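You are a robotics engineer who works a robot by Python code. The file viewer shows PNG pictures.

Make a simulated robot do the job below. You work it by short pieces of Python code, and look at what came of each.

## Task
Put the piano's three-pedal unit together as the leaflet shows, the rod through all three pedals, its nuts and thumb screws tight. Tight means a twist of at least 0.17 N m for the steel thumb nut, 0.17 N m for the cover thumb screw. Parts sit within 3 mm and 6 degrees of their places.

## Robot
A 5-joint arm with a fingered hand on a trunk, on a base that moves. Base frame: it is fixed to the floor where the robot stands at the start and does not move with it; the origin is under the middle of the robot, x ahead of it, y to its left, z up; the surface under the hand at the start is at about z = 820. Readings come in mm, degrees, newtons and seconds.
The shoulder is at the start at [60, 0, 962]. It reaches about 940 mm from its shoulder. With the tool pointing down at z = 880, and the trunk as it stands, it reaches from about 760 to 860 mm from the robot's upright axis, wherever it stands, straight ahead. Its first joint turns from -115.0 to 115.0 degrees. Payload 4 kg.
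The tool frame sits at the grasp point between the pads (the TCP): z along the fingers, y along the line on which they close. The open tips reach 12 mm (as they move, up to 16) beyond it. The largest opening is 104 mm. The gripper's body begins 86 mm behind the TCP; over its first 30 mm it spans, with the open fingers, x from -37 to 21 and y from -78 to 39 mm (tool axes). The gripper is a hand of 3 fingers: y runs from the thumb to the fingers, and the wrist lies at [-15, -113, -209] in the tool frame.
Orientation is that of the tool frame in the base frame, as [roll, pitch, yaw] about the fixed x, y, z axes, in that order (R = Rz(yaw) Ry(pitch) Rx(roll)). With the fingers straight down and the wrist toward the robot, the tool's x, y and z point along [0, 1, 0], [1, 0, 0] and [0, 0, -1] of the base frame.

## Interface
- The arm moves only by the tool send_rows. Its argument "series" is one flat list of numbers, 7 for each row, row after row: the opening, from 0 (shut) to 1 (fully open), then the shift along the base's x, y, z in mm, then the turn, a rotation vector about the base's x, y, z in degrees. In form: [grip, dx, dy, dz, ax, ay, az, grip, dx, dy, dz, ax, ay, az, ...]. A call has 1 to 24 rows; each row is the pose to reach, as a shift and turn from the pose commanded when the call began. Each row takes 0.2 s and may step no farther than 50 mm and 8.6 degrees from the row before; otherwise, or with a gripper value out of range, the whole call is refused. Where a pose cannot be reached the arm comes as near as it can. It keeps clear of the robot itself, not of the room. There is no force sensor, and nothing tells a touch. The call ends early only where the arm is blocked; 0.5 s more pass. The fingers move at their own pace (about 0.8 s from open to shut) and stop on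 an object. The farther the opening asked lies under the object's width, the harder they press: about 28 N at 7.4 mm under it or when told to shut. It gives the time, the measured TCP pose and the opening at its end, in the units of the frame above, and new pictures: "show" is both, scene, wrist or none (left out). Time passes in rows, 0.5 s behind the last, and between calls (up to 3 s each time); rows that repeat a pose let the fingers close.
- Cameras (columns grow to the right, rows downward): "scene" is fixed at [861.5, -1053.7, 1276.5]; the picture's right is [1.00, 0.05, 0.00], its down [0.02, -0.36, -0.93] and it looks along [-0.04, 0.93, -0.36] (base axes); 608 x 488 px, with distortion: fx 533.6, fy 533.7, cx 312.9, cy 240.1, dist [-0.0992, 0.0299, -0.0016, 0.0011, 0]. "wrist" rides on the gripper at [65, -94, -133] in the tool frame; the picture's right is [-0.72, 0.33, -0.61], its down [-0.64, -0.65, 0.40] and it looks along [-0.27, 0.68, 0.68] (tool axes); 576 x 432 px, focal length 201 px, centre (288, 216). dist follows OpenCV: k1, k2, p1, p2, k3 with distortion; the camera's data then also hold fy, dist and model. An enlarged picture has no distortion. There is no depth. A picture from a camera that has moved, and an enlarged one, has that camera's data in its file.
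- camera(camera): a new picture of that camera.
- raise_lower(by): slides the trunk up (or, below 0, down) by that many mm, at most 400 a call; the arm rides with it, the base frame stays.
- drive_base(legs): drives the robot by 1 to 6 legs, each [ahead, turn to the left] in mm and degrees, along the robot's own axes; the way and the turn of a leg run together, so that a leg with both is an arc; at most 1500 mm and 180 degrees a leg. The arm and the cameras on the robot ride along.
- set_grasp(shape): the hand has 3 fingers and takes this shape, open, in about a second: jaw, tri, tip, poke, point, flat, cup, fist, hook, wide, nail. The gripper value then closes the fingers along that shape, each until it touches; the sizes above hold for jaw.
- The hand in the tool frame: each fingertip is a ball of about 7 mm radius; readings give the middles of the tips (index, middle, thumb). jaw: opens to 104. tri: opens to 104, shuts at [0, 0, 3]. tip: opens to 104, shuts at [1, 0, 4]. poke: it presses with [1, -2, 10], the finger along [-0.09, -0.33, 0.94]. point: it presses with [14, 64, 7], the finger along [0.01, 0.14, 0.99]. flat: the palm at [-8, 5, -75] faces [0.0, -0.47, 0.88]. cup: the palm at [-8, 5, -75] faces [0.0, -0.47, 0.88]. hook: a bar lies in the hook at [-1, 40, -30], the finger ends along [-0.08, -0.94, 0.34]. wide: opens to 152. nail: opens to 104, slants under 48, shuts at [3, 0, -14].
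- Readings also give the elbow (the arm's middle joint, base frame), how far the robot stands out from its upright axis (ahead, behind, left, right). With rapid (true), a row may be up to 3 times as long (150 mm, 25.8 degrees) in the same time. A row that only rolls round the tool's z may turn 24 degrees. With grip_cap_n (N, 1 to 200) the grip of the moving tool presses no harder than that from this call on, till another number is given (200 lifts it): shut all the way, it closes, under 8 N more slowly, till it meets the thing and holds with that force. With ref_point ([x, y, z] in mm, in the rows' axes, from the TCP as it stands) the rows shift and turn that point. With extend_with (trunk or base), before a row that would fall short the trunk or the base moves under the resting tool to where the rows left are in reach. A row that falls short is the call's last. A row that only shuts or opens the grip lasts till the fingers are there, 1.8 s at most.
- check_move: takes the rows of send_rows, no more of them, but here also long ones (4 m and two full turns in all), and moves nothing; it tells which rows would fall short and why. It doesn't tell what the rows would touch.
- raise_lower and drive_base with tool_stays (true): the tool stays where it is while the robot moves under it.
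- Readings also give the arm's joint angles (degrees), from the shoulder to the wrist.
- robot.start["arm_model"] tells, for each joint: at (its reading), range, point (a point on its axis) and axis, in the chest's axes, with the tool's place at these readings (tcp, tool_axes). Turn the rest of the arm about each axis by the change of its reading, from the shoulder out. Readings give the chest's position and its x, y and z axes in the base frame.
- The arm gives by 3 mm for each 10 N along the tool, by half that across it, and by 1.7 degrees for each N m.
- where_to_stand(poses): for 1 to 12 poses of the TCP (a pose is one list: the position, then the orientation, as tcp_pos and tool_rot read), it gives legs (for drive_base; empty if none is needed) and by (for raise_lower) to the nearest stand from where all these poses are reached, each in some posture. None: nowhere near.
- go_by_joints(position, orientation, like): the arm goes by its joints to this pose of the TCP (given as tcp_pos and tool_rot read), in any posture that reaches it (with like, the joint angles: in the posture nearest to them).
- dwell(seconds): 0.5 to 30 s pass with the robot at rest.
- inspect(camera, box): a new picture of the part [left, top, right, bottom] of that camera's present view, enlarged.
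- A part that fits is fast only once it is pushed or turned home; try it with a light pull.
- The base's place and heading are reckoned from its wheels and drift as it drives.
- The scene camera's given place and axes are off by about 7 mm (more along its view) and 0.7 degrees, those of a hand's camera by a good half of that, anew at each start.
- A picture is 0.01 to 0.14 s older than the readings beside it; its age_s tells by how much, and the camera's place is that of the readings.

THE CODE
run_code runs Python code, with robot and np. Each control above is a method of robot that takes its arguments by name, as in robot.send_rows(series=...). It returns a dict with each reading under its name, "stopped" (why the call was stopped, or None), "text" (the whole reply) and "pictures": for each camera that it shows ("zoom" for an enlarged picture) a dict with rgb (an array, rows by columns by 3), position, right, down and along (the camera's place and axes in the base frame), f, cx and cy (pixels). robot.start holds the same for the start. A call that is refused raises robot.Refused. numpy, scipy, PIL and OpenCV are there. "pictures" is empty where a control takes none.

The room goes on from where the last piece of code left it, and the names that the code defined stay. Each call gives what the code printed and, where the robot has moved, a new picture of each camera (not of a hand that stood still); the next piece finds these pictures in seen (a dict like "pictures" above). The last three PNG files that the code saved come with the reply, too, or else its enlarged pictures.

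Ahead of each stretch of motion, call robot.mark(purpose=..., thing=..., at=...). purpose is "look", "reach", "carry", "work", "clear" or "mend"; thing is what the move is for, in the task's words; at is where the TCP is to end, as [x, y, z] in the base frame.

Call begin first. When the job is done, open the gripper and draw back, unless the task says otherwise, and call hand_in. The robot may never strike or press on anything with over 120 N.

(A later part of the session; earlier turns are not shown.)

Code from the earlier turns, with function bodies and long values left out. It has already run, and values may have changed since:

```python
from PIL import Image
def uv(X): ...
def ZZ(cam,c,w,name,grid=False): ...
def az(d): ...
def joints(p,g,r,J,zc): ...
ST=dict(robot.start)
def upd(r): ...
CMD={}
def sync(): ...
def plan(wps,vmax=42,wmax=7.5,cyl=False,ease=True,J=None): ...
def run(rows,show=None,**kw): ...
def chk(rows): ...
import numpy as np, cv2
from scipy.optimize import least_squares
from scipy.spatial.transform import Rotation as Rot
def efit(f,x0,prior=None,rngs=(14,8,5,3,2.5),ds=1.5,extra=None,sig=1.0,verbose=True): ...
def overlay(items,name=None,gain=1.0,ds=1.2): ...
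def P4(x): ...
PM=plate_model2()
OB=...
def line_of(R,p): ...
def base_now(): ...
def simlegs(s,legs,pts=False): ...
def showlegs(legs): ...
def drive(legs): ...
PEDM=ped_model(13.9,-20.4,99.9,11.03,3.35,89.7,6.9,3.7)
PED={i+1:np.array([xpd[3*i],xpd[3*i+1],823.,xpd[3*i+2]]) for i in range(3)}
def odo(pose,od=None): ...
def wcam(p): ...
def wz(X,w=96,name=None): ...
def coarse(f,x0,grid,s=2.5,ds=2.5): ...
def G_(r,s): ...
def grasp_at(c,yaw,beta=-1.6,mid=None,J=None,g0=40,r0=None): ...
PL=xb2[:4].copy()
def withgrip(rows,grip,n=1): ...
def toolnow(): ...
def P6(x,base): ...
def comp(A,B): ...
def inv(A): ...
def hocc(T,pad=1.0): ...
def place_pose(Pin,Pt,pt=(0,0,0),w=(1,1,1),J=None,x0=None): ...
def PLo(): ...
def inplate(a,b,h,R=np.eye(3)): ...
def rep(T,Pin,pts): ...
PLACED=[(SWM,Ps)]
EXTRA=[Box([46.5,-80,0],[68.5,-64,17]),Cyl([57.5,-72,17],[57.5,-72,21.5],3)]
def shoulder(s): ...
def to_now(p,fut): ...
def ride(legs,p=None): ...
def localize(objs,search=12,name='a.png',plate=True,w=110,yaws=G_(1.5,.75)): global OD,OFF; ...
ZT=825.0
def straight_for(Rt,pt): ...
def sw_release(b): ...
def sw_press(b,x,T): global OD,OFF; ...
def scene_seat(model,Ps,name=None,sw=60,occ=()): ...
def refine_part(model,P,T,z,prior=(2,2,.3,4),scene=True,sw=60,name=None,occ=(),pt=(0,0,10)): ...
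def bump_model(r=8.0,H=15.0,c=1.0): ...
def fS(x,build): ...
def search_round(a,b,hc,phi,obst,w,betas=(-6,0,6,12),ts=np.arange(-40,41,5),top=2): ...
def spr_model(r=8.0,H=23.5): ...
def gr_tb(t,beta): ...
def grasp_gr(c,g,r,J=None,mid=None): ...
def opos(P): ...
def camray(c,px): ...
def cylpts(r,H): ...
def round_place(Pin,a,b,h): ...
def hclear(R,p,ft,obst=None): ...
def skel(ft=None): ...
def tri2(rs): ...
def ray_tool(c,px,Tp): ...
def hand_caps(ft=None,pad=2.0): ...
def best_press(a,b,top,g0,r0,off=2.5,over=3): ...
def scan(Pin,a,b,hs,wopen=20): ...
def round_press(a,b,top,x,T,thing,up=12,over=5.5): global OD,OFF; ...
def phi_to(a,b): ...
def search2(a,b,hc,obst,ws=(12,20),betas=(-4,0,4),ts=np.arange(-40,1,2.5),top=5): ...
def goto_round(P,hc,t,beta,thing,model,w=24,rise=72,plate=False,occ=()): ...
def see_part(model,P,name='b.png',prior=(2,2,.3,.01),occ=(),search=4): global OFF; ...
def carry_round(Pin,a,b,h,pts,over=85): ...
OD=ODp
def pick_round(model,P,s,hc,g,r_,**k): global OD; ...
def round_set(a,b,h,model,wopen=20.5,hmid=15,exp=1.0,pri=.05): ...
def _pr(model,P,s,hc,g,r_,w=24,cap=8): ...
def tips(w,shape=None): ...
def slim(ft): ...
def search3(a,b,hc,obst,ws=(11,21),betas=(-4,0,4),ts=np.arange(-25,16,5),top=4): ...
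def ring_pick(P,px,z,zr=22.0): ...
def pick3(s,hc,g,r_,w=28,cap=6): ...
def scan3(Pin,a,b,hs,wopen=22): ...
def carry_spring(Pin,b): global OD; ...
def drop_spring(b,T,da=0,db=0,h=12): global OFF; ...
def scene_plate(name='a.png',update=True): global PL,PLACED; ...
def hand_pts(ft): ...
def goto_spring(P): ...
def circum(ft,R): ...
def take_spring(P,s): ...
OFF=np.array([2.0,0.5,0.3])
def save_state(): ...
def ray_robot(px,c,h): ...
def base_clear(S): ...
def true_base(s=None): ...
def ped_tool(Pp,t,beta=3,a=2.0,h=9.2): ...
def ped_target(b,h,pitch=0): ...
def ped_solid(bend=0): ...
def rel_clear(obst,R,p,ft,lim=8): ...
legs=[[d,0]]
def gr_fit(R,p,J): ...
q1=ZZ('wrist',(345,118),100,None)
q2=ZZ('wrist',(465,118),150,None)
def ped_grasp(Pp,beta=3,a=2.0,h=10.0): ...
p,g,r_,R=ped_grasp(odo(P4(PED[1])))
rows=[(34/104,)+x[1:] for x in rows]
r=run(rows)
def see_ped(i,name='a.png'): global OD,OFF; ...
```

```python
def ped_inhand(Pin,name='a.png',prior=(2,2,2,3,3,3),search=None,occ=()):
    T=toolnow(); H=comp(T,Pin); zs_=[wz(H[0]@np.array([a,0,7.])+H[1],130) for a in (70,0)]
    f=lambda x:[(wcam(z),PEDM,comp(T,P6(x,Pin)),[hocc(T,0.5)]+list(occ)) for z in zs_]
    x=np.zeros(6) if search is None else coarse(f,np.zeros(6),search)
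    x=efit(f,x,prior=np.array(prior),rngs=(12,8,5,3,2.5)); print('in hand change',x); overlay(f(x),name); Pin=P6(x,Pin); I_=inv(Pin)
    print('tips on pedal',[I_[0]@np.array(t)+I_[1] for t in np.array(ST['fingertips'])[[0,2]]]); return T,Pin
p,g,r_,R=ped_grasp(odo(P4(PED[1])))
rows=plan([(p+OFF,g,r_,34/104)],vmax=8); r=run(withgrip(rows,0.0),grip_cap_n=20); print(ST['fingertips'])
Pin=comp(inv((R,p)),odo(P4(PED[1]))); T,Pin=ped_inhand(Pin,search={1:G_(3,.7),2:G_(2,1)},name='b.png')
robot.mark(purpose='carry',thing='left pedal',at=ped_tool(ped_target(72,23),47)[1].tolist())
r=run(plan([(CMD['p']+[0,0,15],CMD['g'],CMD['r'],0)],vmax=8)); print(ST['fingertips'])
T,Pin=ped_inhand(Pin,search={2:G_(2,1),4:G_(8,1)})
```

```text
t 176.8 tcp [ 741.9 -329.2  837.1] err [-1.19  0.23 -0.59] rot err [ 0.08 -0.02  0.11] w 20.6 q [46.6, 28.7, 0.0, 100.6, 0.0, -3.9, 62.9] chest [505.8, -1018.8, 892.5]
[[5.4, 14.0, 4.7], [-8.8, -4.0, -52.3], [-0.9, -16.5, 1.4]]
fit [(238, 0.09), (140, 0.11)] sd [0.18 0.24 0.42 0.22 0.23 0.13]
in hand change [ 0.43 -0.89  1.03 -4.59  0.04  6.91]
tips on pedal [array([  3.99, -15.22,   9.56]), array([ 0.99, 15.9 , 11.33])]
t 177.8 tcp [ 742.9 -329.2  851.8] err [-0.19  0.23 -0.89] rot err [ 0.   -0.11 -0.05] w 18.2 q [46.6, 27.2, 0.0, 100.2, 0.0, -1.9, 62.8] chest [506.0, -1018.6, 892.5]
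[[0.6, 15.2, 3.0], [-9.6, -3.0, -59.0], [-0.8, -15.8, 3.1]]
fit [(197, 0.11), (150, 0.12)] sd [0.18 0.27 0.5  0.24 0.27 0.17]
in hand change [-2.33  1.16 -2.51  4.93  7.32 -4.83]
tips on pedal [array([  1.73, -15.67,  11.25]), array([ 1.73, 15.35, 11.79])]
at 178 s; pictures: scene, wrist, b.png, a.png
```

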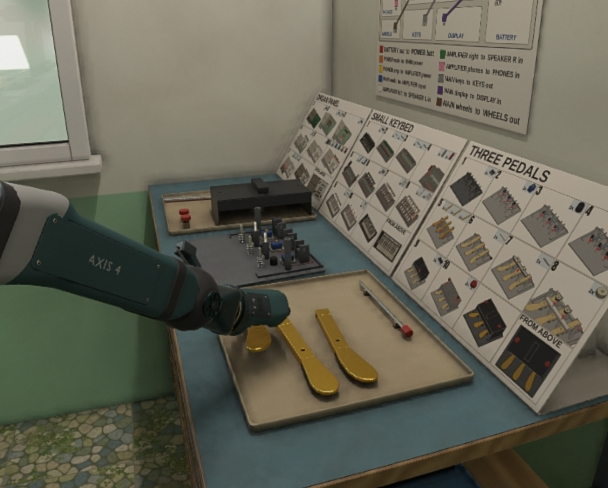

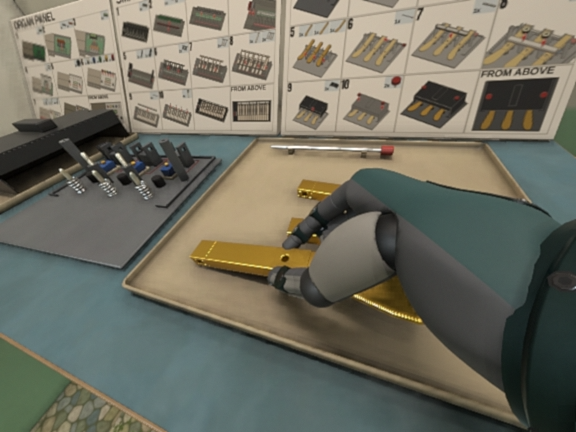

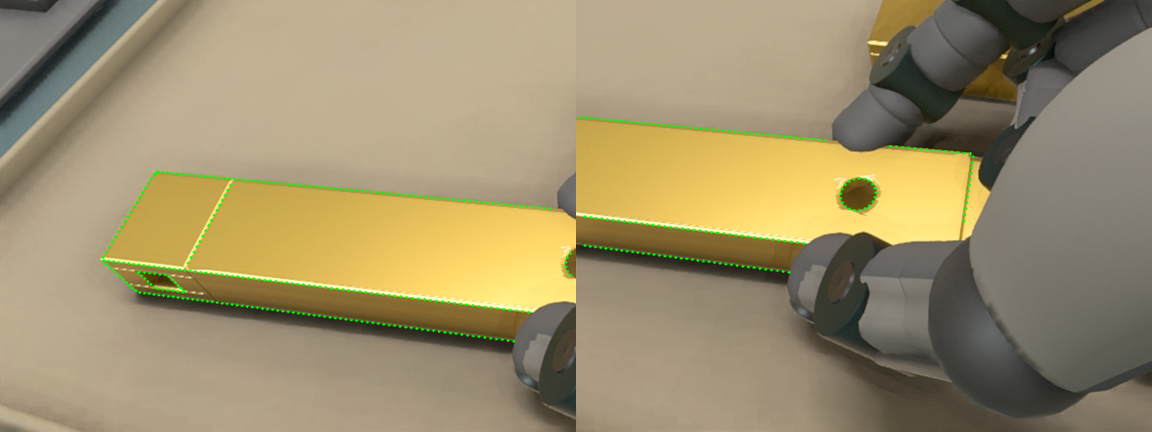

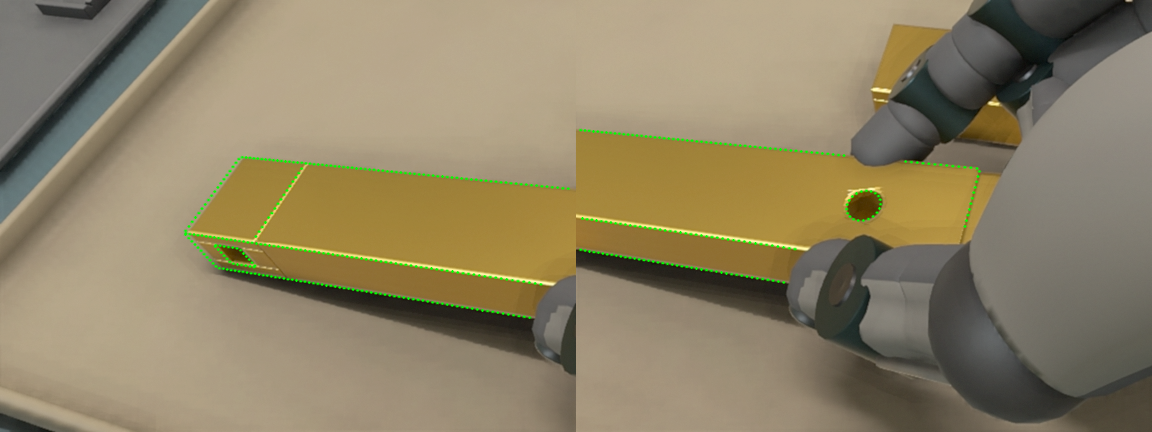

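```python
r=run(plan([(CMD['p']+[0,0,22],CMD['g'],CMD['r'],0)],vmax=6)); print(ST['fingertips'])
T,Pin=ped_inhand(Pin,search={0:G_(2,1),2:G_(2,1),4:np.arange(-2,14,1.)})
H=comp(T,Pin); print('pitch',np.degrees(np.arcsin(H[0][2,0])),'heel bottom over tray',(H[0]@[100,0,0]+H[1])[2]-ZT-OD[2])
I_=inv(Pin); print(rel_clear(ped_solid(1),I_[0],I_[1],np.array(ST['fingertips'])))
```

```text
t 179.1 tcp [ 744.1 -329.8  872.8] err [ 1.01 -0.37 -1.89] rot err [-0.15  0.06  0.06] w 18.2 q [46.7, 25.6, 0.0, 98.8, 0.0, 1.1, 62.7] chest [506.0, -1018.6, 892.5]
[[0.6, 15.2, 3.0], [-9.6, -3.0, -59.0], [-0.8, -15.8, 3.1]]
fit [(240, 0.08), (154, 0.11)] sd [0.24 0.27 0.41 0.23 0.18 0.12]
in hand change [-1.07  0.3   0.66 -0.22  3.29 -0.31]
tips on pedal [array([  2.28, -16.  ,  10.67]), array([ 2.08, 15.03, 11.32])]
pitch -10.768144895885207 heel bottom over tray 18.265147965966005
{0: -2.0, 1: 5.1, 3: 3.6, 4: -0.5, 5: 6.6, 6: -3.6, 7: 7.3, 30: 4.5}
at 179 s; pictures: scene, wrist, a.png
```

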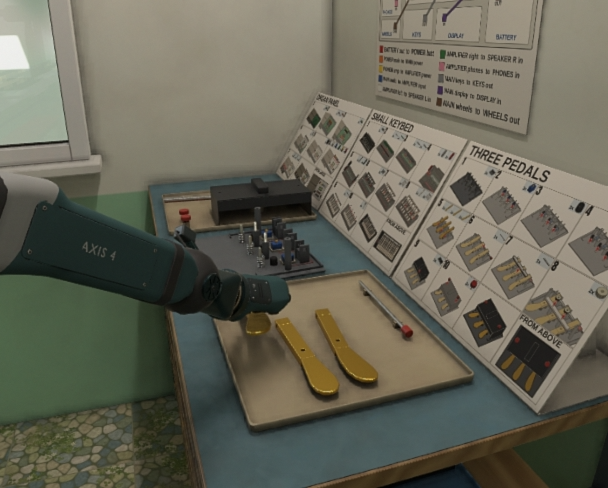

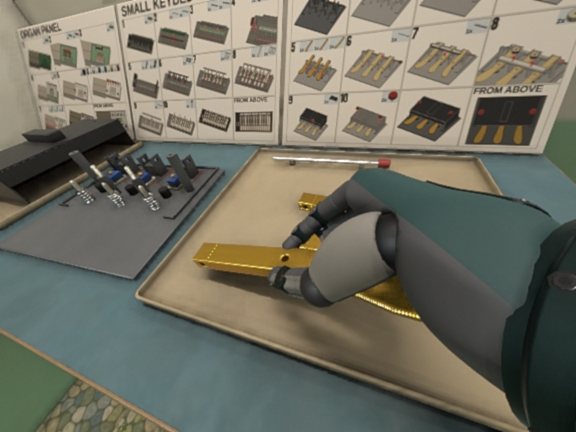

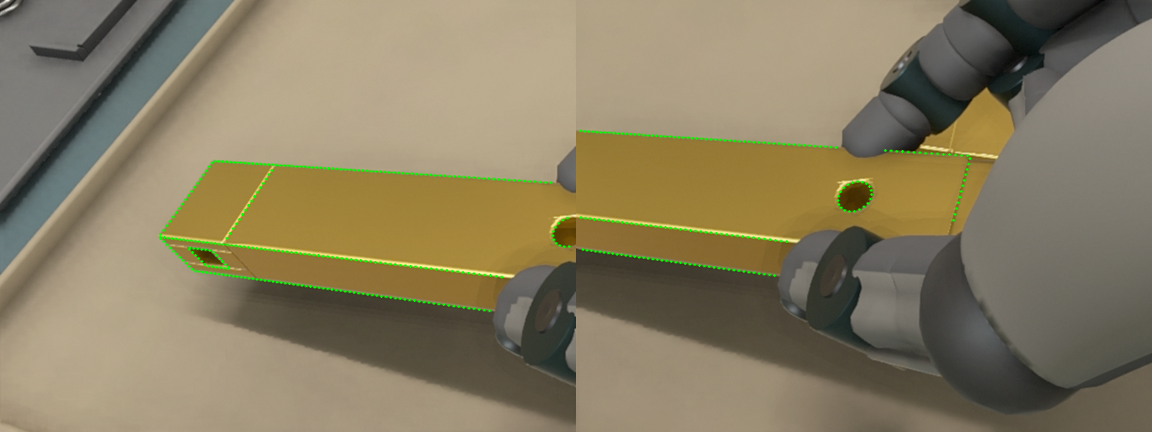

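```python
def corner_legs(Tt,turn=-45,arc=60,fwd=12):
    """lane drive, then an arc toward the bench, so that the first joint lies in the roll axis's plane"""
    Wl,al=line_of(*Tt); n=np.array([-al[1],al[0]])
    def e(d): return (shoulder(simlegs(base_now(),[[d[0],0],[arc,turn],[fwd,0]]))[:2]-Wl)@n
    d=least_squares(e,[800.]).x[0]; return [[d,0],[arc,turn],[fwd,0]]
Tt=comp(ped_target(72,23,0),inv(Pin)); legs=corner_legs(Tt,arc=50,fwd=10); showlegs(legs); fut=simlegs(base_now(),legs); print(true_base(fut))
p,g,r_,R,e=place_pose(Pin,ped_target(72,23,0),J=shoulder(fut)); print(p,g,r_,e,joints(p,g,r_,shoulder(fut),892.5),joints(p+[0,0,100],g,r_,shoulder(fut),892.5))
Tp=comp(inv(PLo()),(R,p)); print(rel_clear(OB+EXTRA,*Tp,np.array(ST['fingertips']),20))
ph=to_now(p+[0,0,100],fut); ride(legs,ph)
rows=plan([(CMD['p']+[0,0,40],CMD['g'],CMD['r'],0),(ph,g,r_,0)],vmax=30,wmax=5,cyl=True); print(len(rows),chk(rows))
for w in rows[::3]:
    H=comp((w[2],w[1]),Pin); print([uv(H[0]@np.array(q)+H[1]).round() for q in ([100,0,0],[-112,10,7])])
```

```text
legs [[1188.9, 0.0], [50.0, -45.0], [10.0, 0.0]] centre [129.1  108.17] heading 44.9 shoulder [171.59 150.53] gaps (21, 17)
[113.19 103.51  45.88]
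[667.52  58.71 862.07] 62.12183581600284 71.77217788388697 [-0.  0. -0.] (np.float64(-18.12659476080511), np.float64(12.777990663611888), np.float64(126.86803979579135), np.float64(-21.767866275406078), np.float64(377.41139605443743)) (np.float64(-18.12659476080511), np.float64(2.3684767989223867), np.float64(120.46224164273966), np.float64(-4.952554257664886), np.float64(409.59811045405513))
{0: 6.2, 1: 14.3, 6: 4.6, 7: 18.1, 30: 11.4}
tcp rides u 637.0 698.0 v -919.0 190.0 z 962.0
18 ['every row is in reach']
[array([ 573., -481.,  858.]), array([ 561., -688.,  904.])]
[array([ 606., -522.,  913.]), array([ 577., -728.,  955.])]
[array([ 656., -600.,  928.]), array([ 598., -801.,  963.])]
[array([ 696., -684.,  936.]), array([ 608., -875.,  963.])]
[array([ 724., -773.,  943.]), array([ 608., -950.,  962.])]
[array([ 740., -867.,  948.]), array([  598., -1024.,   958.])]
at 179 s; pictures: scene, wrist
```

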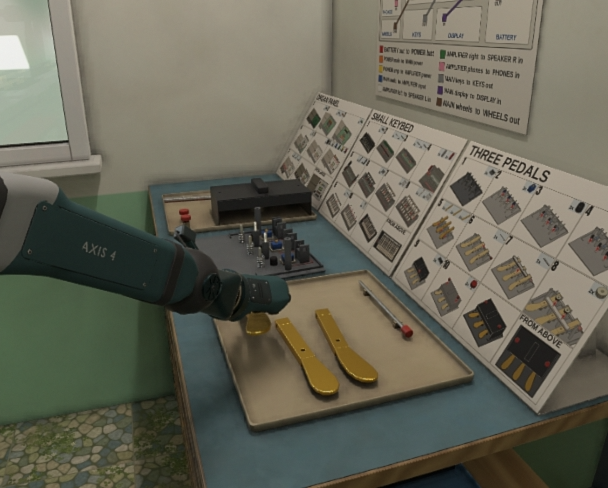

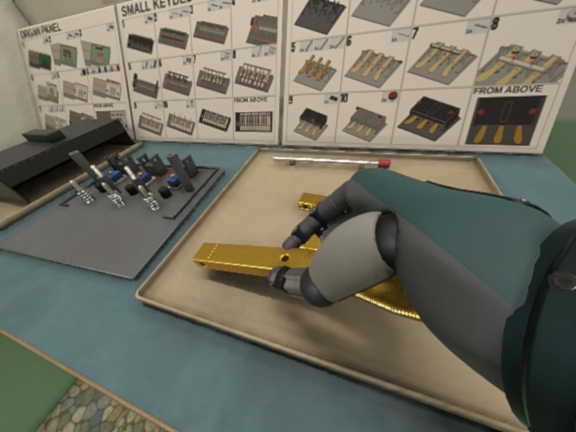

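```python
import inspect as I_
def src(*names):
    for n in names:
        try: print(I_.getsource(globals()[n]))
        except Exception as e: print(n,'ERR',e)
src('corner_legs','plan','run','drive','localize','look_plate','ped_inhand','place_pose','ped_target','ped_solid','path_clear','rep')
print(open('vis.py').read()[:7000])
```

```text
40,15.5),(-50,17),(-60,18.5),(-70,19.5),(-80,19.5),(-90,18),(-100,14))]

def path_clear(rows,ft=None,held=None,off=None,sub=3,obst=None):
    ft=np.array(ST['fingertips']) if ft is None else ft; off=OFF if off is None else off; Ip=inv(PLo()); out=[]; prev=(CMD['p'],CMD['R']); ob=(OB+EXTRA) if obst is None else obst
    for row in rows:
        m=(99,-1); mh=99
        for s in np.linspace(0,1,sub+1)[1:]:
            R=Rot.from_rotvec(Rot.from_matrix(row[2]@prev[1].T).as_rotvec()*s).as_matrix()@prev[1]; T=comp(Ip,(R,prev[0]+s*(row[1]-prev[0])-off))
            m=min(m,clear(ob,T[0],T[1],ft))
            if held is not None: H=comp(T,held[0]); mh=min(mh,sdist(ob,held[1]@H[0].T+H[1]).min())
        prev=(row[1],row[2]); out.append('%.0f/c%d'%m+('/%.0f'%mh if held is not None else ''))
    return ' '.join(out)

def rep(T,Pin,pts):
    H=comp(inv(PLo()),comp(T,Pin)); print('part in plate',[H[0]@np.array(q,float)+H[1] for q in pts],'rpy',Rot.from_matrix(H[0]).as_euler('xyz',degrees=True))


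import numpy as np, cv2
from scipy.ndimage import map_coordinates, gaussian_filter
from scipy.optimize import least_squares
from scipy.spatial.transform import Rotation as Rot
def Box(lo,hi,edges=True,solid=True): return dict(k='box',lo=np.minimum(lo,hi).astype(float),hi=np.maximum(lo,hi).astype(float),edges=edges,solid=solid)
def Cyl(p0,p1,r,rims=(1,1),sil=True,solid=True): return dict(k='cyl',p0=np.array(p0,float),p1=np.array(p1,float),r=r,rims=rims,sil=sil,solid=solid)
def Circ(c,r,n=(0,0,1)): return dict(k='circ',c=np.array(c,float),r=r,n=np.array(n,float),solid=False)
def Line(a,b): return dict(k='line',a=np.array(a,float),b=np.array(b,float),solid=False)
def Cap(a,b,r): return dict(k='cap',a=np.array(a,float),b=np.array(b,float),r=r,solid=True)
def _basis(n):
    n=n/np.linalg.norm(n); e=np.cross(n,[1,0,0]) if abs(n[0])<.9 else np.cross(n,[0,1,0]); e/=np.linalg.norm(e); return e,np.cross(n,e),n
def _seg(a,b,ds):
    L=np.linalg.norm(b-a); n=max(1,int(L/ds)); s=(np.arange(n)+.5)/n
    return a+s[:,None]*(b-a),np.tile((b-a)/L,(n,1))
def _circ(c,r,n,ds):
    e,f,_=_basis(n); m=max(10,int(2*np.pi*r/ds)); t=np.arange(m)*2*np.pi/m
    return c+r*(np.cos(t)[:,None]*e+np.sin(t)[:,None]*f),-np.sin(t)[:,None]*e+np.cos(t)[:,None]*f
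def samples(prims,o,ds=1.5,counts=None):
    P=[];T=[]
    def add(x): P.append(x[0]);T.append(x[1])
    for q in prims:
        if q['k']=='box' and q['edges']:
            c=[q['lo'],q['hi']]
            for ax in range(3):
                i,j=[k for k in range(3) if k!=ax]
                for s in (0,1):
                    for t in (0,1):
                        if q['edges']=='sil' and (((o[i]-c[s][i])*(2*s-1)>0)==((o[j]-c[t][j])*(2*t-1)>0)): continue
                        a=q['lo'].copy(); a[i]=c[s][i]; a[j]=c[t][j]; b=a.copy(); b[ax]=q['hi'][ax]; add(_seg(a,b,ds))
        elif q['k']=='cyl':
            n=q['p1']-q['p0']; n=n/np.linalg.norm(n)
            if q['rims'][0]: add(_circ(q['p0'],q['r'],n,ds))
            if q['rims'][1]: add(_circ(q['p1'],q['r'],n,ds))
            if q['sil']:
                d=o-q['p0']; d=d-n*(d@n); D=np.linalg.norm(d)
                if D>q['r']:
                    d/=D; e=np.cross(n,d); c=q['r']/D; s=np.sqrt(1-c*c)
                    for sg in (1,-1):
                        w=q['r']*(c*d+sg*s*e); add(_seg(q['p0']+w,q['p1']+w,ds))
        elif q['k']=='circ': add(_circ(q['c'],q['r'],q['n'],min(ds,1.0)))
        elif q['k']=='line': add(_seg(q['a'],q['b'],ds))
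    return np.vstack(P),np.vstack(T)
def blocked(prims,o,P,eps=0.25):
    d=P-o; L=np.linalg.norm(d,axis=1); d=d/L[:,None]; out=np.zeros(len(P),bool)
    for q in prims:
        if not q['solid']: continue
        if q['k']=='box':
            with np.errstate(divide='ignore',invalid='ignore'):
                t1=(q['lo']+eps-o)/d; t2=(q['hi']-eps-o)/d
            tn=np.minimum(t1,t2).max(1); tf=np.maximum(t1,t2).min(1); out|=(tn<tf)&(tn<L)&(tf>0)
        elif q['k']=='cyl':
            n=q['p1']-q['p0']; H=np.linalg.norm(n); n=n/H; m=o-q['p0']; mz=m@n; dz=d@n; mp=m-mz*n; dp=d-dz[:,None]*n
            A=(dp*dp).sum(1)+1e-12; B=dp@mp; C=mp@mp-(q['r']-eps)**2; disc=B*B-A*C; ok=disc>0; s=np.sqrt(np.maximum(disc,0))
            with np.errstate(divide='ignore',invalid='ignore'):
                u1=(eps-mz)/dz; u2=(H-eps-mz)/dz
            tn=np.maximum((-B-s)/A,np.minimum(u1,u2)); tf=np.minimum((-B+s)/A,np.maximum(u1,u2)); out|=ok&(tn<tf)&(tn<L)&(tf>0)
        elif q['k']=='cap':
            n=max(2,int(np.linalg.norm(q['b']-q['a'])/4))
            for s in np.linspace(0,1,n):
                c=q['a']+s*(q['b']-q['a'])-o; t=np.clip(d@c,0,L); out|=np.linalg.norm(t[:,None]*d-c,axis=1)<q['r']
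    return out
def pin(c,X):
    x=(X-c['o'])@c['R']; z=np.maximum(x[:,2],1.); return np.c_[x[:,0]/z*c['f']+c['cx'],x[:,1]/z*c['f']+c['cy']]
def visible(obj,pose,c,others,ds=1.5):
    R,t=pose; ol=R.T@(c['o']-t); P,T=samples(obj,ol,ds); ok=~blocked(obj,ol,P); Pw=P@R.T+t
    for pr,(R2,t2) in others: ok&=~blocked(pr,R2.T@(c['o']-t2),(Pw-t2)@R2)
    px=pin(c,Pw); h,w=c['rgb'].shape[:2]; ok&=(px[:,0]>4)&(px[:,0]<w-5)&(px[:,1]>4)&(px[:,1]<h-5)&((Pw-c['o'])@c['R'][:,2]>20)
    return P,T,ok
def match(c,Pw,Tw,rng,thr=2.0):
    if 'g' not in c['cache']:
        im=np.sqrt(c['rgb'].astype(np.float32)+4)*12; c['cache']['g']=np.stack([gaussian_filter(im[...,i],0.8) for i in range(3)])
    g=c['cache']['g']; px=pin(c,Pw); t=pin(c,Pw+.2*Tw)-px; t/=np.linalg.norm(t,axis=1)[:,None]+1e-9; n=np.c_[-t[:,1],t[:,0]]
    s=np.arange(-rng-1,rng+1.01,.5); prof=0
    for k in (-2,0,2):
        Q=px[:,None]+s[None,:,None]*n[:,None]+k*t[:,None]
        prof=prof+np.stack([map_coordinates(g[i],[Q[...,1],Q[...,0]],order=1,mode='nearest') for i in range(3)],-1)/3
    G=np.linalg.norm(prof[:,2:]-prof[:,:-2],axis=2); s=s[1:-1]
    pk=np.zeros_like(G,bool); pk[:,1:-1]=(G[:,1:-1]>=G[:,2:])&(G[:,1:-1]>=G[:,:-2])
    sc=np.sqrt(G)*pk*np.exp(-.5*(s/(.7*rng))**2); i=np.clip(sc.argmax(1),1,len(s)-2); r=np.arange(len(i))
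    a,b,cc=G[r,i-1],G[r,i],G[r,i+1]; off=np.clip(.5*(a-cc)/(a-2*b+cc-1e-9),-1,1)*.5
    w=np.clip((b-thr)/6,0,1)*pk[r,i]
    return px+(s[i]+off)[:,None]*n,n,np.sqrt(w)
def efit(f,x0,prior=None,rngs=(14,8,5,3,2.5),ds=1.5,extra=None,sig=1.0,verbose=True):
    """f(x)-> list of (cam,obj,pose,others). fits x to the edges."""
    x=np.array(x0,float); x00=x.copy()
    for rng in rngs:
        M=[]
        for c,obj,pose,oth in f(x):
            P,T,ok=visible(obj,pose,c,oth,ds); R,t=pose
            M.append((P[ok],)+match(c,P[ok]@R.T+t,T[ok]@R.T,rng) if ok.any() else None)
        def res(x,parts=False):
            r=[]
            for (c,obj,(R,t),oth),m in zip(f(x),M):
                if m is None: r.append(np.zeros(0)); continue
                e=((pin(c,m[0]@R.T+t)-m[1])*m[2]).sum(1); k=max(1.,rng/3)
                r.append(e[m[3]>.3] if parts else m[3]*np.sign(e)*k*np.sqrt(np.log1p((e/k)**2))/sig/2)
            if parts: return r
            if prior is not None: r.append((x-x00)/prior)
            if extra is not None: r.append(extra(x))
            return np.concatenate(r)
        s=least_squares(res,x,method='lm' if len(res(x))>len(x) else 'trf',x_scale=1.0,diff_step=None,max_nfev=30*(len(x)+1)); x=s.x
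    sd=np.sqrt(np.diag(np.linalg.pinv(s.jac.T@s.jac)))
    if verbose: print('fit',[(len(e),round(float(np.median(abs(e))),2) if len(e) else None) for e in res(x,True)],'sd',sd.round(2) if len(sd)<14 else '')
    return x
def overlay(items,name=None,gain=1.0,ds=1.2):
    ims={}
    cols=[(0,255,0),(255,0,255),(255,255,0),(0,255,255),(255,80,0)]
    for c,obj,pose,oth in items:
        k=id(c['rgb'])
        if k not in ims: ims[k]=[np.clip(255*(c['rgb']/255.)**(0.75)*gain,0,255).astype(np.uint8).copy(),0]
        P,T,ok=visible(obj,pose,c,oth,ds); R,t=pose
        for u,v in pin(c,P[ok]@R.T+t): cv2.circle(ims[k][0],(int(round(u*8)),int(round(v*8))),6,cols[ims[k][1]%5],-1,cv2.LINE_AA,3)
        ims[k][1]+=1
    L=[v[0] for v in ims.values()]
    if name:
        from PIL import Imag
at 179 s; pictures: none, as the robot has not moved
```

```python
S=robot.camera(camera='scene')['pictures']['scene']; W=robot.camera(camera='wrist')['pictures']['wrist']
from PIL import Image
Image.fromarray(S['rgb']).resize((1216,976),Image.LANCZOS).save('a.png'); Image.fromarray(W['rgb']).resize((1152,864),Image.LANCZOS).save('b.png')
print(CMD,ST)
print('Pin',Pin, Rot.from_matrix(Pin[0]).as_euler('xyz',degrees=True))
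print(true_base(),base_now())
for r_ in rows: print(r_[0],uv(r_[1]),r_[3],r_[4])
Tt=comp(ped_target(72,23),inv(Pin))
for turn,arc,fwd in ((-45,50,10),(-45,60,30),(-45,80,20),(-45,100,10),(-35,60,30),(-55,60,30),(-30,80,40)):
    legs=corner_legs(Tt,turn,arc,fwd); showlegs(legs); e=simlegs(base_now(),legs); print('   true',true_base(e))
    J=shoulder(e); p,g,r,R,err=place_pose(Pin,ped_target(72,23),(0,0,0),(1,1,1),J); print('   ',p,g,r,err,joints(p,g,r,J,892.5))
```

```text
t': [-175.5, -46.3, 106.0], 'width': 18.2, 'shape': 'tip', 'fingertips': [[0.6, 15.2, 3.0], [-9.6, -3.0, -59.0], [-0.8, -15.8, 3.1]], 'joint angles': [46.7, 25.6, 0.0, 98.8, 0.0, 1.1, 62.7], 'elbow': [561.4, -800.7, 1179.1], 'trunk travel left (down, up)': [-405.0, 585.0], 'robot x, y, heading': [506.5, -1018.7, 111.1], 'stands out': [572.0, 286.0, 326.0, 516.0], 'chest position': [506.0, -1018.6, 892.5], 'chest axes': [[-0.3618, 0.9323, -0.0002], [-0.9323, -0.3618, 0.0002], [0.0001, 0.0002, 1.0]], 'pictures': {'scene': {'position': array([  861.5, -1053.7,  1276.5]), 'right': array([1.  , 0.05, 0.  ]), 'down': array([ 0.02, -0.36, -0.93]), 'along': array([-0.04,  0.93, -0.36]), 'f': 533.6, 'cx': 312.9, 'cy': 240.1, 'fy': 533.7, 'dist': array([-0.1 ,  0.03, -0.  ,  0.  ,  0.  ]), 'model': 'radial', 'age_s': 0.107, 'rgb': array([[[ 75,  92,  89],
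        [ 76,  93,  90],
        [ 74,  91,  88],
        ...,
        [147, 141, 123],
        [147, 141, 123],
        [148, 143, 125]],

       [[ 73,  90,  86],
        [ 75,  92,  88],
        [ 76,  94,  90],
        ...,
        [147, 141, 123],
        [148, 142, 124],
        [148, 143, 125]],

       [[ 70,  87,  83],
        [ 72,  89,  85],
        [ 72,  90,  86],
        ...,
        [148, 142, 124],
        [147, 141, 123],
        [148, 142, 124]],

       ...,

       [[ 37,  42,  40],
        [ 37,  42,  41],
        [ 37,  41,  41],
        ...,
        [ 15,  20,  18],
        [ 19,  22,  22],
        [ 18,  20,  21]],

       [[ 37,  42,  41],
        [ 35,  40,  39],
        [ 36,  40,  40],
        ...,
        [ 17,  22,  20],
        [ 17,  21,  20],
        [ 18,  20,  21]],

       [[ 36,  41,  41],
        [ 37,  42,  42],
        [ 36,  42,  41],
        ...,
        [ 16,  21,  19],
        [ 17,  21,  20],
        [ 19,  23,  23]]], shape=(488, 608, 3), dtype=uint8)}, 'wrist': {'position': array([ 455. ,   74.3, 1189.2]), 'right': array([ 0.32, -0.72,  0.62]), 'down': array([-0.66, -0.64, -0.4 ]), 'along': array([ 0.68, -0.28, -0.68]), 'f': 200.6, 'cx': 288.0, 'cy': 216.0, 'age_s': 0.099, 'rgb': array([[[183, 170, 149],
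        [187, 172, 151],
        [190, 175, 153],
        ...,
        [205, 198, 174],
        [205, 199, 174],
        [205, 199, 174]],

       [[180, 167, 146],
        [184, 171, 150],
        [186, 172, 151],
        ...,
        [205, 197, 174],
        [204, 198, 174],
        [205, 200, 175]],

       [[180, 168, 146],
        [182, 169, 148],
        [185, 171, 150],
        ...,
        [204, 197, 174],
        [206, 199, 175],
        [205, 200, 175]],

       ...,

       [[ 86,  80,  73],
        [ 88,  82,  74],
        [ 87,  81,  73],
        ...,
        [ 12,  18,  14],
        [ 12,  20,  16],
        [ 18,  27,  23]],

       [[ 88,  82,  74],
        [ 86,  81,  72],
        [ 87,  83,  75],
        ...,
        [ 11,  18,  14],
        [ 12,  20,  16],
        [ 17,  26,  22]],

       [[ 85,  80,  71],
        [ 86,  81,  73],
        [ 86,  82,  73],
        ...,
        [ 11,  19,  15],
        [ 12,  21,  17],
        [ 16,  26,  23]]], shape=(432, 576, 3), dtype=uint8), 'cache': {}}}, 'arm_model': {'at': [0.83, -2.61, 0.0, 104.38, 0.0, 41.22, -0.68], 'range': [[-112.0, 112.0], [-18.0, 155.0], [0.0, 0.0], [2.0, 147.0], [0.0, 0.0], [-115.0, 115.0], [-172.0, 172.0]], 'point': [[60.0, -0.1, -99.9], [60.0, -0.1, 0.1], [55.4, 0.0, 101.8], [81.9, -0.4, 340.8], [200.6, -2.1, 354.2], [436.6, -5.6, 305.0], [478.8, -6.2, 249.1]], 'axis': [[0.0, 0.0001, -1.0], [0.0145, 0.9999, 0.0001], [0.0, 0.0, 0.0], [0.0145, 0.9999, 0.0001], [0.0, 0.0, 0.0], [0.0145, 0.9999, 0.0001], [0.6018, -0.0087, -0.7986]], 'slides': [False, False, False, False, False, False, False], 'tcp': [550.2, 7.5, 95.7], 'tool_axes': [[0.005, 1.0, -0.0071], [1.0, -0.005, 0.0001], [0.0, -0.0071, -1.0]]}}
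Pin (array([[ 0.54, -0.06,  0.84],
       [-0.02, -1.  , -0.06],
       [ 0.84,  0.02, -0.54]]), array([-10.54,  -0.09,   7.16])) [177.88 -57.3   -1.61]
[  106.55 -1137.77    90.88] [  506.   -1018.6    111.21]
0.0 [ 572.66 -576.86  888.88] 54.52250220741195 62.83293158538534
0.0 [ 572.82 -577.1   917.25] 54.527211057056995 62.83847069827704
0.0 [ 584.23 -595.1   934.44] 54.884273488431376 63.258490292414756
0.0 [ 597.97 -618.64  942.23] 55.34467182642616 63.800065955589154
0.0 [ 611.03 -643.34  947.21] 55.82070453197727 64.36003263427962
0.0 [ 623.1  -668.78  950.79] 56.304926205259115 64.92963215753856
0.0 [ 634.08 -694.81  953.51] 56.795489819046544 65.50669183074088
0.0 [ 643.91 -721.36  955.62] 57.29175093212498 66.09045358495071
0.0 [ 652.55 -748.34  957.28] 57.79346343383605 66.68062791533707
0.0 [ 659.95 -775.71  958.6 ] 58.30062671352363 67.27721410357309
0.0 [ 666.09 -803.41  959.63] 58.8132546144853 67.88022843380328
0.0 [ 670.93 -831.36  960.44] 59.331461541795996 68.48980548297813
0.0 [ 674.45 -859.52  961.06] 59.85537287667814 69.10609273950729
0.0 [ 676.62 -887.82  961.51] 60.38516670155845 69.72929968526847
0.0 [ 677.42 -916.19  961.81] 60.92092305184356 70.35952046749216
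0.0 [ 676.82 -944.57  961.99] 61.46292177695343 70.9970842785813
0.0 [ 675.34 -967.23  962.06] 61.90113740200566 71.51256597815629
0.0 [ 674.25 -978.53  962.07] 62.121835816002836 71.77217788388697
legs [[1188.9, 0.0], [50.0, -45.0], [10.0, 0.0]] centre [129.1  108.17] heading 44.9 shoulder [171.59 150.53] gaps (21, 17)
   true [113.19 103.51  45.88]
    [667.52  58.71 862.07] 62.12183581600284 71.77217788388697 [-0.  0. -0.] (np.float64(-18.12659476080511), np.float64(12.777990663611888), np.float64(126.86803979579135), np.float64(-21.767866275406078), np.float64(377.41139605443743))
legs [[1151.2, 0.0], [60.0, -45.0], [30.0, 0.0]] centre [146.95  93.49] heading 44.9 shoulder [189.44 135.85] gaps (21, 31)
   true [131.28  89.14  45.88]
    [667.52  58.71 862.07] 62.12183581600283 71.77217788388701 [ 0. -0.  0.] (np.float64(-18.126594760804995), np.float64(9.66764003207168), np.float64(131.22982759291148), np.float64(-23.019303440985993), np.float64(354.81764101347835))
legs [[1139.9, 0.0], [80.0, -45.0], [20.0, 0.0]] centre [147.33  93.17] heading 44.9 shoulder [189.83 135.53] gaps (21, 31)
   true [131.68  88.83  45.88]
    [667.52  58.71 862.07] 62.12183581600284 71.77217788388697 [-0.  0. -0.] (np.float64(-18.126594760805123), np.float64(9.599576711766467), np.float64(131.32313674821665), np.float64(-23.044549275985958), np.float64(354.32860951108756))
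legs [[1128.7, 0.0], [100.0, -45.0], [10.0, 0.0]] centre [147.72  92.86] heading 44.9 shoulder [190.21 135.22] gaps (21, 32)
   true [132.07  88.52  45.88]
    [667.52  58.71 862.07] 62.121835816002836 71.77217788388697 [-0.  0. -0.] (np.float64(-18.126594760805087), np.float64(9.531481750323366), np.float64(131.41639510591762), np.float64(-23.06971267224381), np.float64(353.8396111476938))
legs [[1152.4, 0.0], [60.0, -35.0], [30.0, 0.0]] centre [138.34 100.41] heading 54.9 shoulder [172.83 149.51] gaps (21, 29)
   true [122.56  95.92  55.88]
    [667.52  58.71 862.07] 62.12183581600284 71.77217788388698 [-0. -0.  0.] (np.float64(-18.126594760805062), np.float64(12.563538943153361), np.float64(127.17476201264148), np.float64(-21.860136771797684), np.float64(375.8399865137354))
legs [[1154.2, 0.0], [60.0, -55.0], [30.0, 0.0]] centre [154.58  89.72] heading 34.9 shoulder [203.78 124.06] gaps (21, 38)
   true [138.98  85.5   35.88]
    [667.52  58.71 862.07] 62.121835816002836 71.77217788388703 [ 0. -0.  0.] (np.float64(-18.126594760804988), np.float64(7.120824459237035), np.float64(134.6559542851188), np.float64(-23.89861456035868), np.float64(336.7109298276473))
legs [[1118.6, 0.0], [80.0, -30.0], [40.0, 0.0]] centre [143.83  96.7 ] heading 59.9 shoulder [173.91 148.62] gaps (21, 36)
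   true [128.12  92.3   60.88]
    [667.52  58.71 862.07] 62.121835816002836 71.772177883887 [ 0. -0.  0.] (np.float64(-18.126594760805062), np.float64(12.375969059782577), np.float64(127.44232648603045), np.float64(-21.940131361815858), np.float64(374.4670040806028))
at 179 s; pictures: a.png, b.png
```

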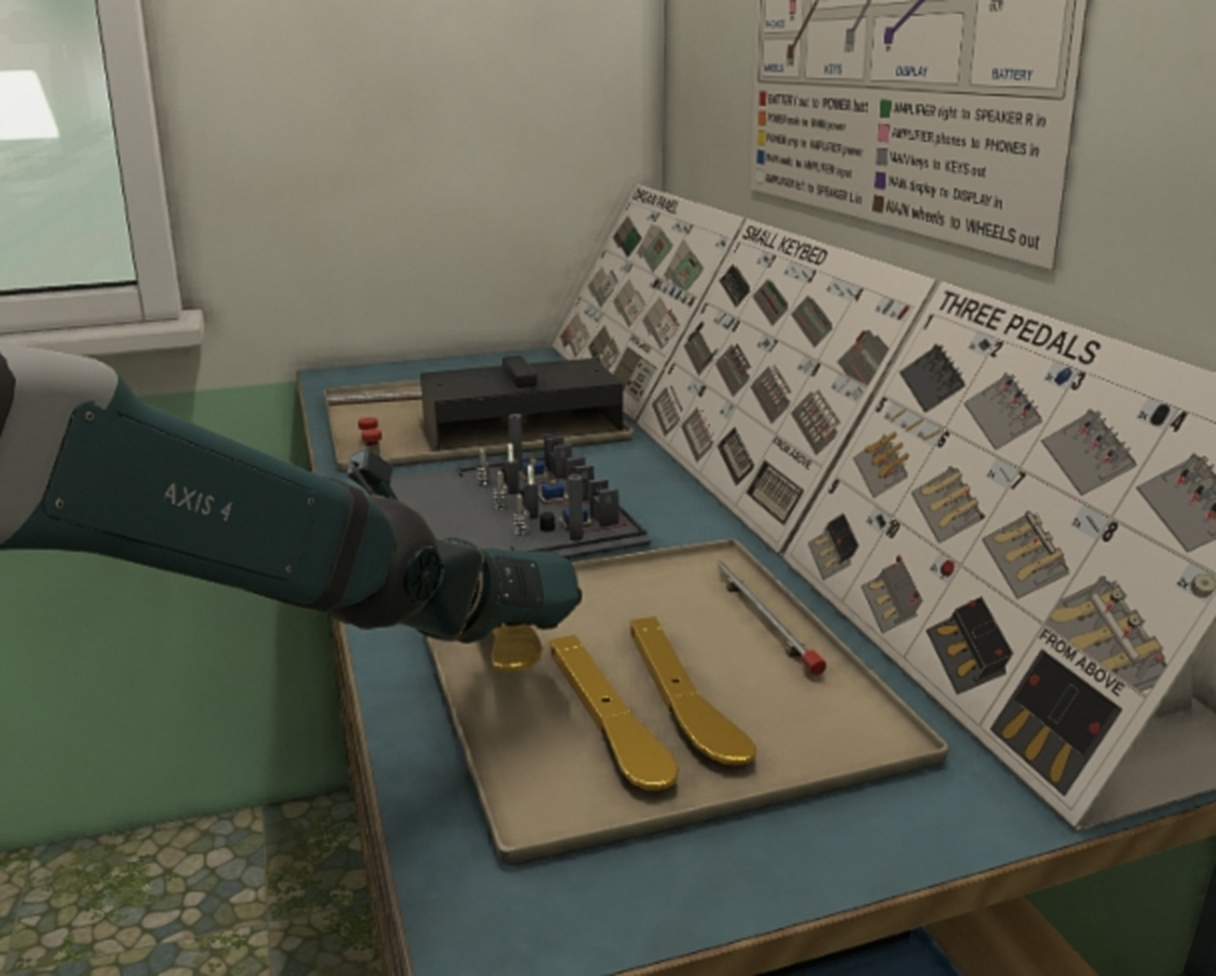

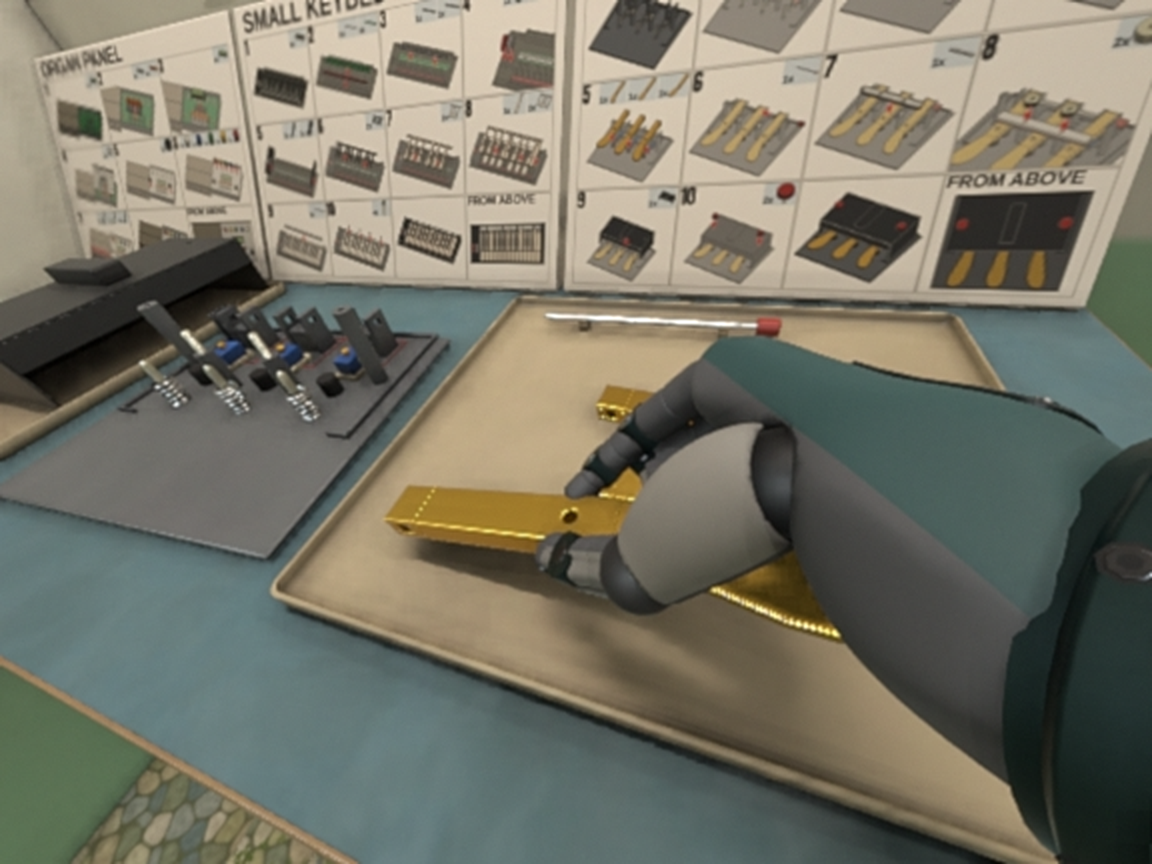

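```python
legs=corner_legs(Tt,-45,80,22); print(legs)
e=simlegs(base_now(),legs); J=shoulder(e); p,g,r,R,err=place_pose(Pin,ped_target(72,23),(0,0,0),(1,1,1),J)
ph=to_now(p+[0,0,100],e); print(uv(ph))
p0=CMD['p']
rows=plan([(p0+[0,0,45],CMD['g'],CMD['r'],0),(ph,g,r,0)],cyl=True); print(len(rows)); chk(rows)
for r_ in rows[::3]: print(uv(r_[1]))
ride(legs,ph)
```

```text
[[np.float64(1137.3299807425801), 0], [80, -45], [22, 0]]
[ 648.94 -981.    962.07]
13
[ 572.66 -576.86  894.97]
[ 611.51 -655.4   950.13]
[ 646.59 -771.37  958.63]
[ 657.57 -892.29  961.57]
[ 648.94 -981.    962.07]
tcp rides u 628.0 674.0 v -924.0 139.0 z 962.0
at 179 s; pictures: scene, wrist
```

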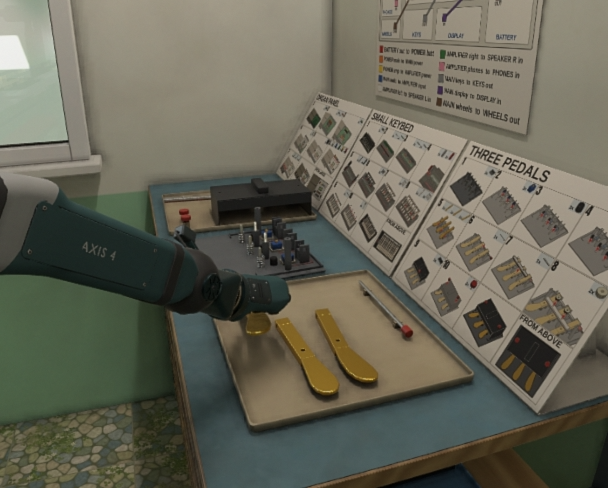

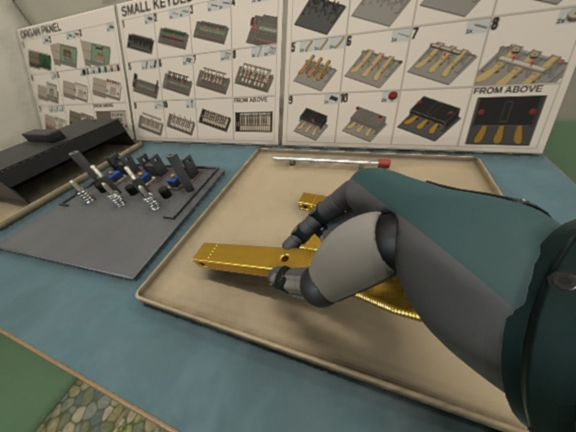

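```python
robot.mark(purpose='carry',thing='left pedal',at=[float(x) for x in p])
run(rows)
legs=corner_legs(Tt,-45,80,22); legs=legs[:2]; showlegs(legs)
drive(legs)
print(true_base())
```

```text
t 182.2 tcp [ 959.3 -678.1  960.9] err [-1.66  0.16 -1.17] rot err [-0.15  0.14  0.25] w 17.8 q [84.2, -1.9, 0.0, 125.3, 0.0, -5.6, 71.7] chest [506.0, -1018.7, 892.5]
legs [[1137.5, 0.0], [80.0, -45.0]] centre [133.13  76.51] heading 44.9 shoulder [175.62 118.87] gaps (21, 48)
 t 190.1 base [106.5 108.5  66.4] shoulder [180.99 104.91 893.19] heading 45.103429262530184 tcp [ 634.84 -214.24  961.  ] w 18.1
[123.5   57.92  46.07]
at 190 s; pictures: scene, wrist
```

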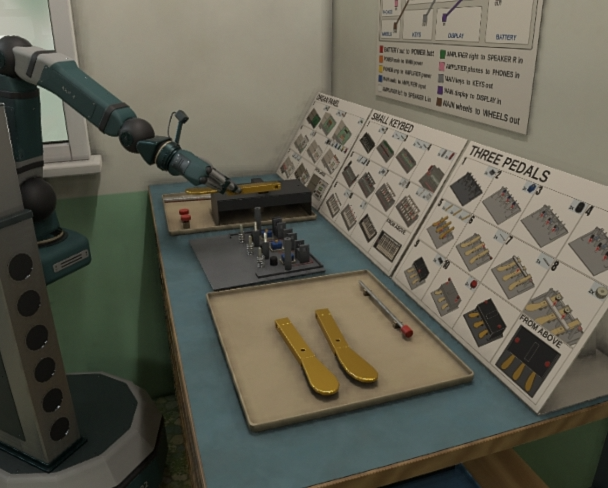

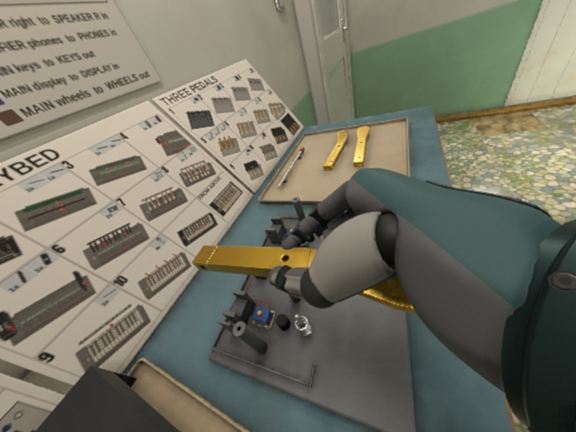

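```python
print(len(PLACED),len(OB),len(EXTRA))
T=toolnow(); oc=[hocc(T,1.5),(ped_solid(1),comp(T,Pin))]
zs=[wz(inplate(45,70,20)[1],150),wz(inplate(45,0,20)[1],230)]
f=lambda x:[(wcam(z),PM,odo(P4(PL),x),oc+[(pm,odo(pp,x)) for pm,pp in PLACED]) for z in zs]+[(wcam(zs[0]),pm,odo(pp,x),oc+[(PM,odo(P4(PL),x))]) for pm,pp in PLACED]
x=coarse(f,OD,{0:G_(24,3),1:G_(24,3),3:G_(1.5,1.5)},s=4); print(x)
x=efit(f,x,prior=np.array([10,10,2,2]),rngs=(12,8,5,3,2.5)); print(x,x-OD); overlay(f(x),'a.png')
```

```text
9 100 12
[ 11.16 -13.4   -1.73  -2.47]
fit [(516, 0.28), (859, 0.33), (0, None), (0, None), (49, 0.75), (0, None), (81, 0.39), (0, None), (56, 0.96), (0, None), (0, None)] sd [0.16 0.03 0.2  0.04]
[ 14.63 -12.41  -0.82  -1.3 ] [  6.47 -11.01   0.91  -0.33]
at 190 s; pictures: a.png
```

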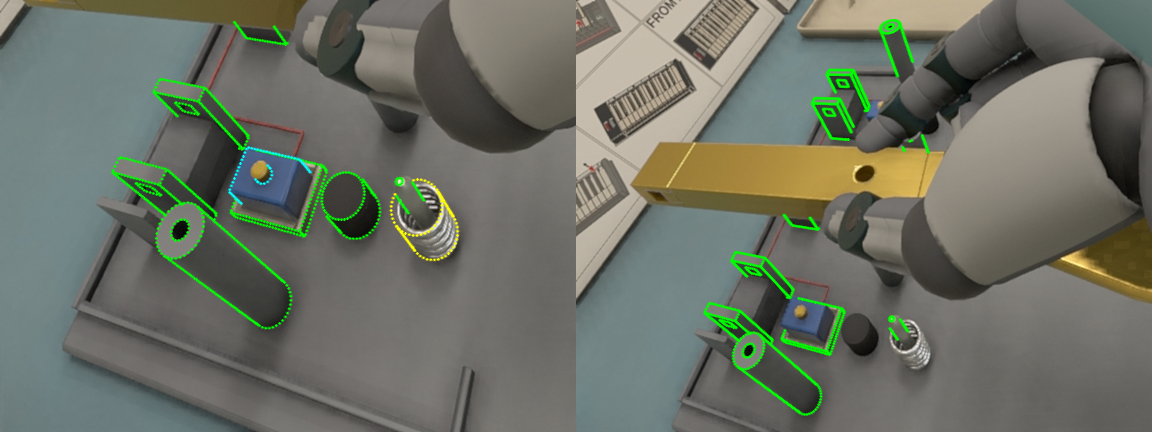

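```python
OD=x; OFF=CMD['p']-T[1]; print('OFF',OFF)
T,Pin=ped_inhand(Pin,'a.png')
print(true_base(), base_clear([base_now()]))
rep(T,Pin,[(0,0,0),(100,0,0)])
for d in (0,10,20,30,40):
    e=simlegs(base_now(),[[d,0]]); J=shoulder(e); p,g,r,R,err=place_pose(Pin,ped_target(72,23),(0,0,0),(1,1,1),J); print(d,p,g,r,err,base_clear([e]))
```

```text
OFF [1.19 0.   0.08]
fit [(244, 0.28), (153, 0.25)] sd [0.29 0.32 0.47 0.25 0.2  0.15]
in hand change [ 0.47 -1.18 -1.21  0.35  0.57  1.92]
tips on pedal [array([  1.07, -14.63,  12.91]), array([ 1.19, 16.72, 13.37])]
[118.48  67.46  46.4 ] (42, 53)
part in plate [array([-12.77,  57.72, 119.74]), array([ 87.12,  62.44, 118.78])] rpy [0.32 0.55 2.71]
0 [674.04  48.69 864.16] 62.70809667683916 73.99994954686377 [ 1.45 -1.16  3.5 ] (42, 53)
10 [674.05  48.8  864.16] 62.737328473680755 73.52339309477671 [ 1.1  -0.92  2.7 ] (35, 45)
20 [674.08  48.92 864.17] 62.759108345868924 73.04415617870225 [ 0.76 -0.66  1.9 ] (28, 38)
30 [674.1   49.03 864.17] 62.773313975826284 72.56228610187206 [ 0.43 -0.39  1.09] (21, 31)
40 [674.13  49.15 864.17] 62.779831708994124 72.07783468510839 [ 0.11 -0.1   0.27] (14, 24)
at 190 s; pictures: a.png
```

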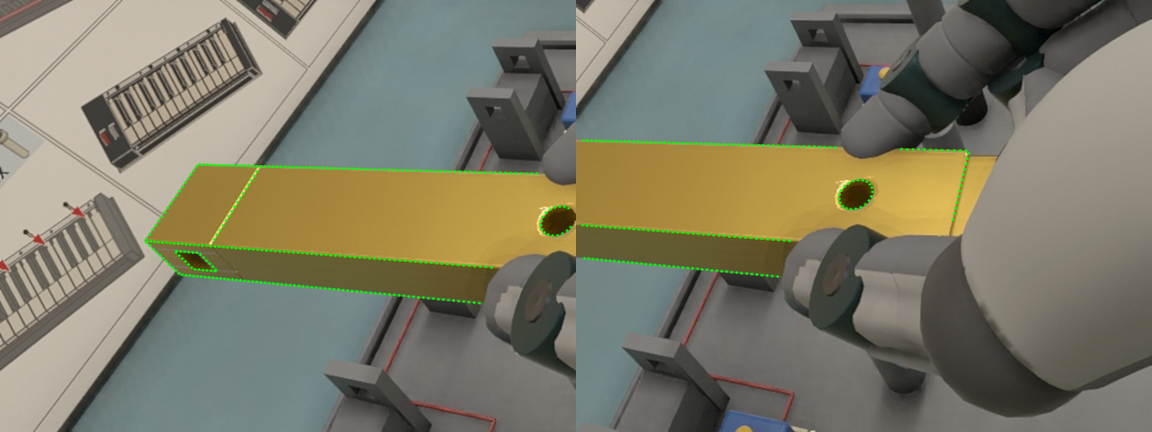

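```python
def ped_inhand(Pin,name='a.png',prior=(2,2,2,3,3,3),search=None,occ=(),T=None,zs_=None):
    T=toolnow() if T is None else T; H=comp(T,Pin)
    if zs_ is None: zs_=[wz(H[0]@np.array([a,0,7.])+H[1],130) for a in (70,0)]
    f=lambda x:[(wcam(z),PEDM,comp(T,P6(x,Pin)),[hocc(T,0.5)]+list(occ)) for z in zs_]
    ft=np.array(ST['fingertips'])[[0,2]]
    def ex(x): I_=inv(P6(x,Pin)); return np.array([(I_[0]@ft.mean(0)+I_[1])[1]/0.25])
    x=np.zeros(6) if search is None else coarse(f,np.zeros(6),search)
    x=efit(f,x,prior=np.array(prior),rngs=(12,8,5,3,2.5),extra=ex); print('in hand change',x); overlay(f(x),name); Pin=P6(x,Pin); I_=inv(Pin)
    print('tips on pedal',[I_[0]@np.array(t)+I_[1] for t in ft]); return T,Pin
T,Pin=ped_inhand(Pin,'a.png'); print(ST['fingertips'])
for d,a in ((40,0),(42,10),(44,15),(44,20),(40,20)):
    e=simlegs(base_now(),[[d,a]]); J=shoulder(e); p,g,r,R,err=place_pose(Pin,ped_target(72,23),(0,0,0),(1,1,1),J); print(d,a,p,g,r,err,base_clear(simlegs(base_now(),[[d,a]],True)),true_base(e))
```

```text
fit [(244, 0.38), (148, 0.35)] sd [0.21 0.21 0.3  0.24 0.14 0.1 ]
in hand change [-0.68  0.76  1.03  0.26  0.35 -0.27]
tips on pedal [array([  1.75, -15.33,  11.96]), array([ 1.73, 16.02, 12.27])]
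[[1.3, 15.0, 2.4], [-9.6, -3.0, -59.0], [-0.5, -16.3, 1.9]]
40 0 [674.98  48.77 863.14] 63.2197066192445 71.99196661649864 [ 0.01 -0.01  0.04] (14, 24) [146.06  96.43  46.4 ]
42 10 [674.98  48.79 863.14] 63.219653676375785 71.90948668982564 [-0.04  0.04 -0.1 ] (19, 25) [144.65 100.24  56.4 ]
44 15 [674.99  48.8  863.14] 63.219522223026246 71.86287599650586 [-0.07  0.07 -0.18] (8, 25) [144.33 102.91  61.4 ]
44 20 [674.98  48.78 863.14] 63.219693242339126 71.93389769441121 [-0.02  0.02 -0.06] (2, 19) [142.7  103.92  66.4 ]
40 20 [674.97  48.75 863.14] 63.21936264076647 72.11419803757587 [ 0.09 -0.09  0.25] (4, 23) [140.5  100.61  66.4 ]
at 190 s; pictures: a.png
```

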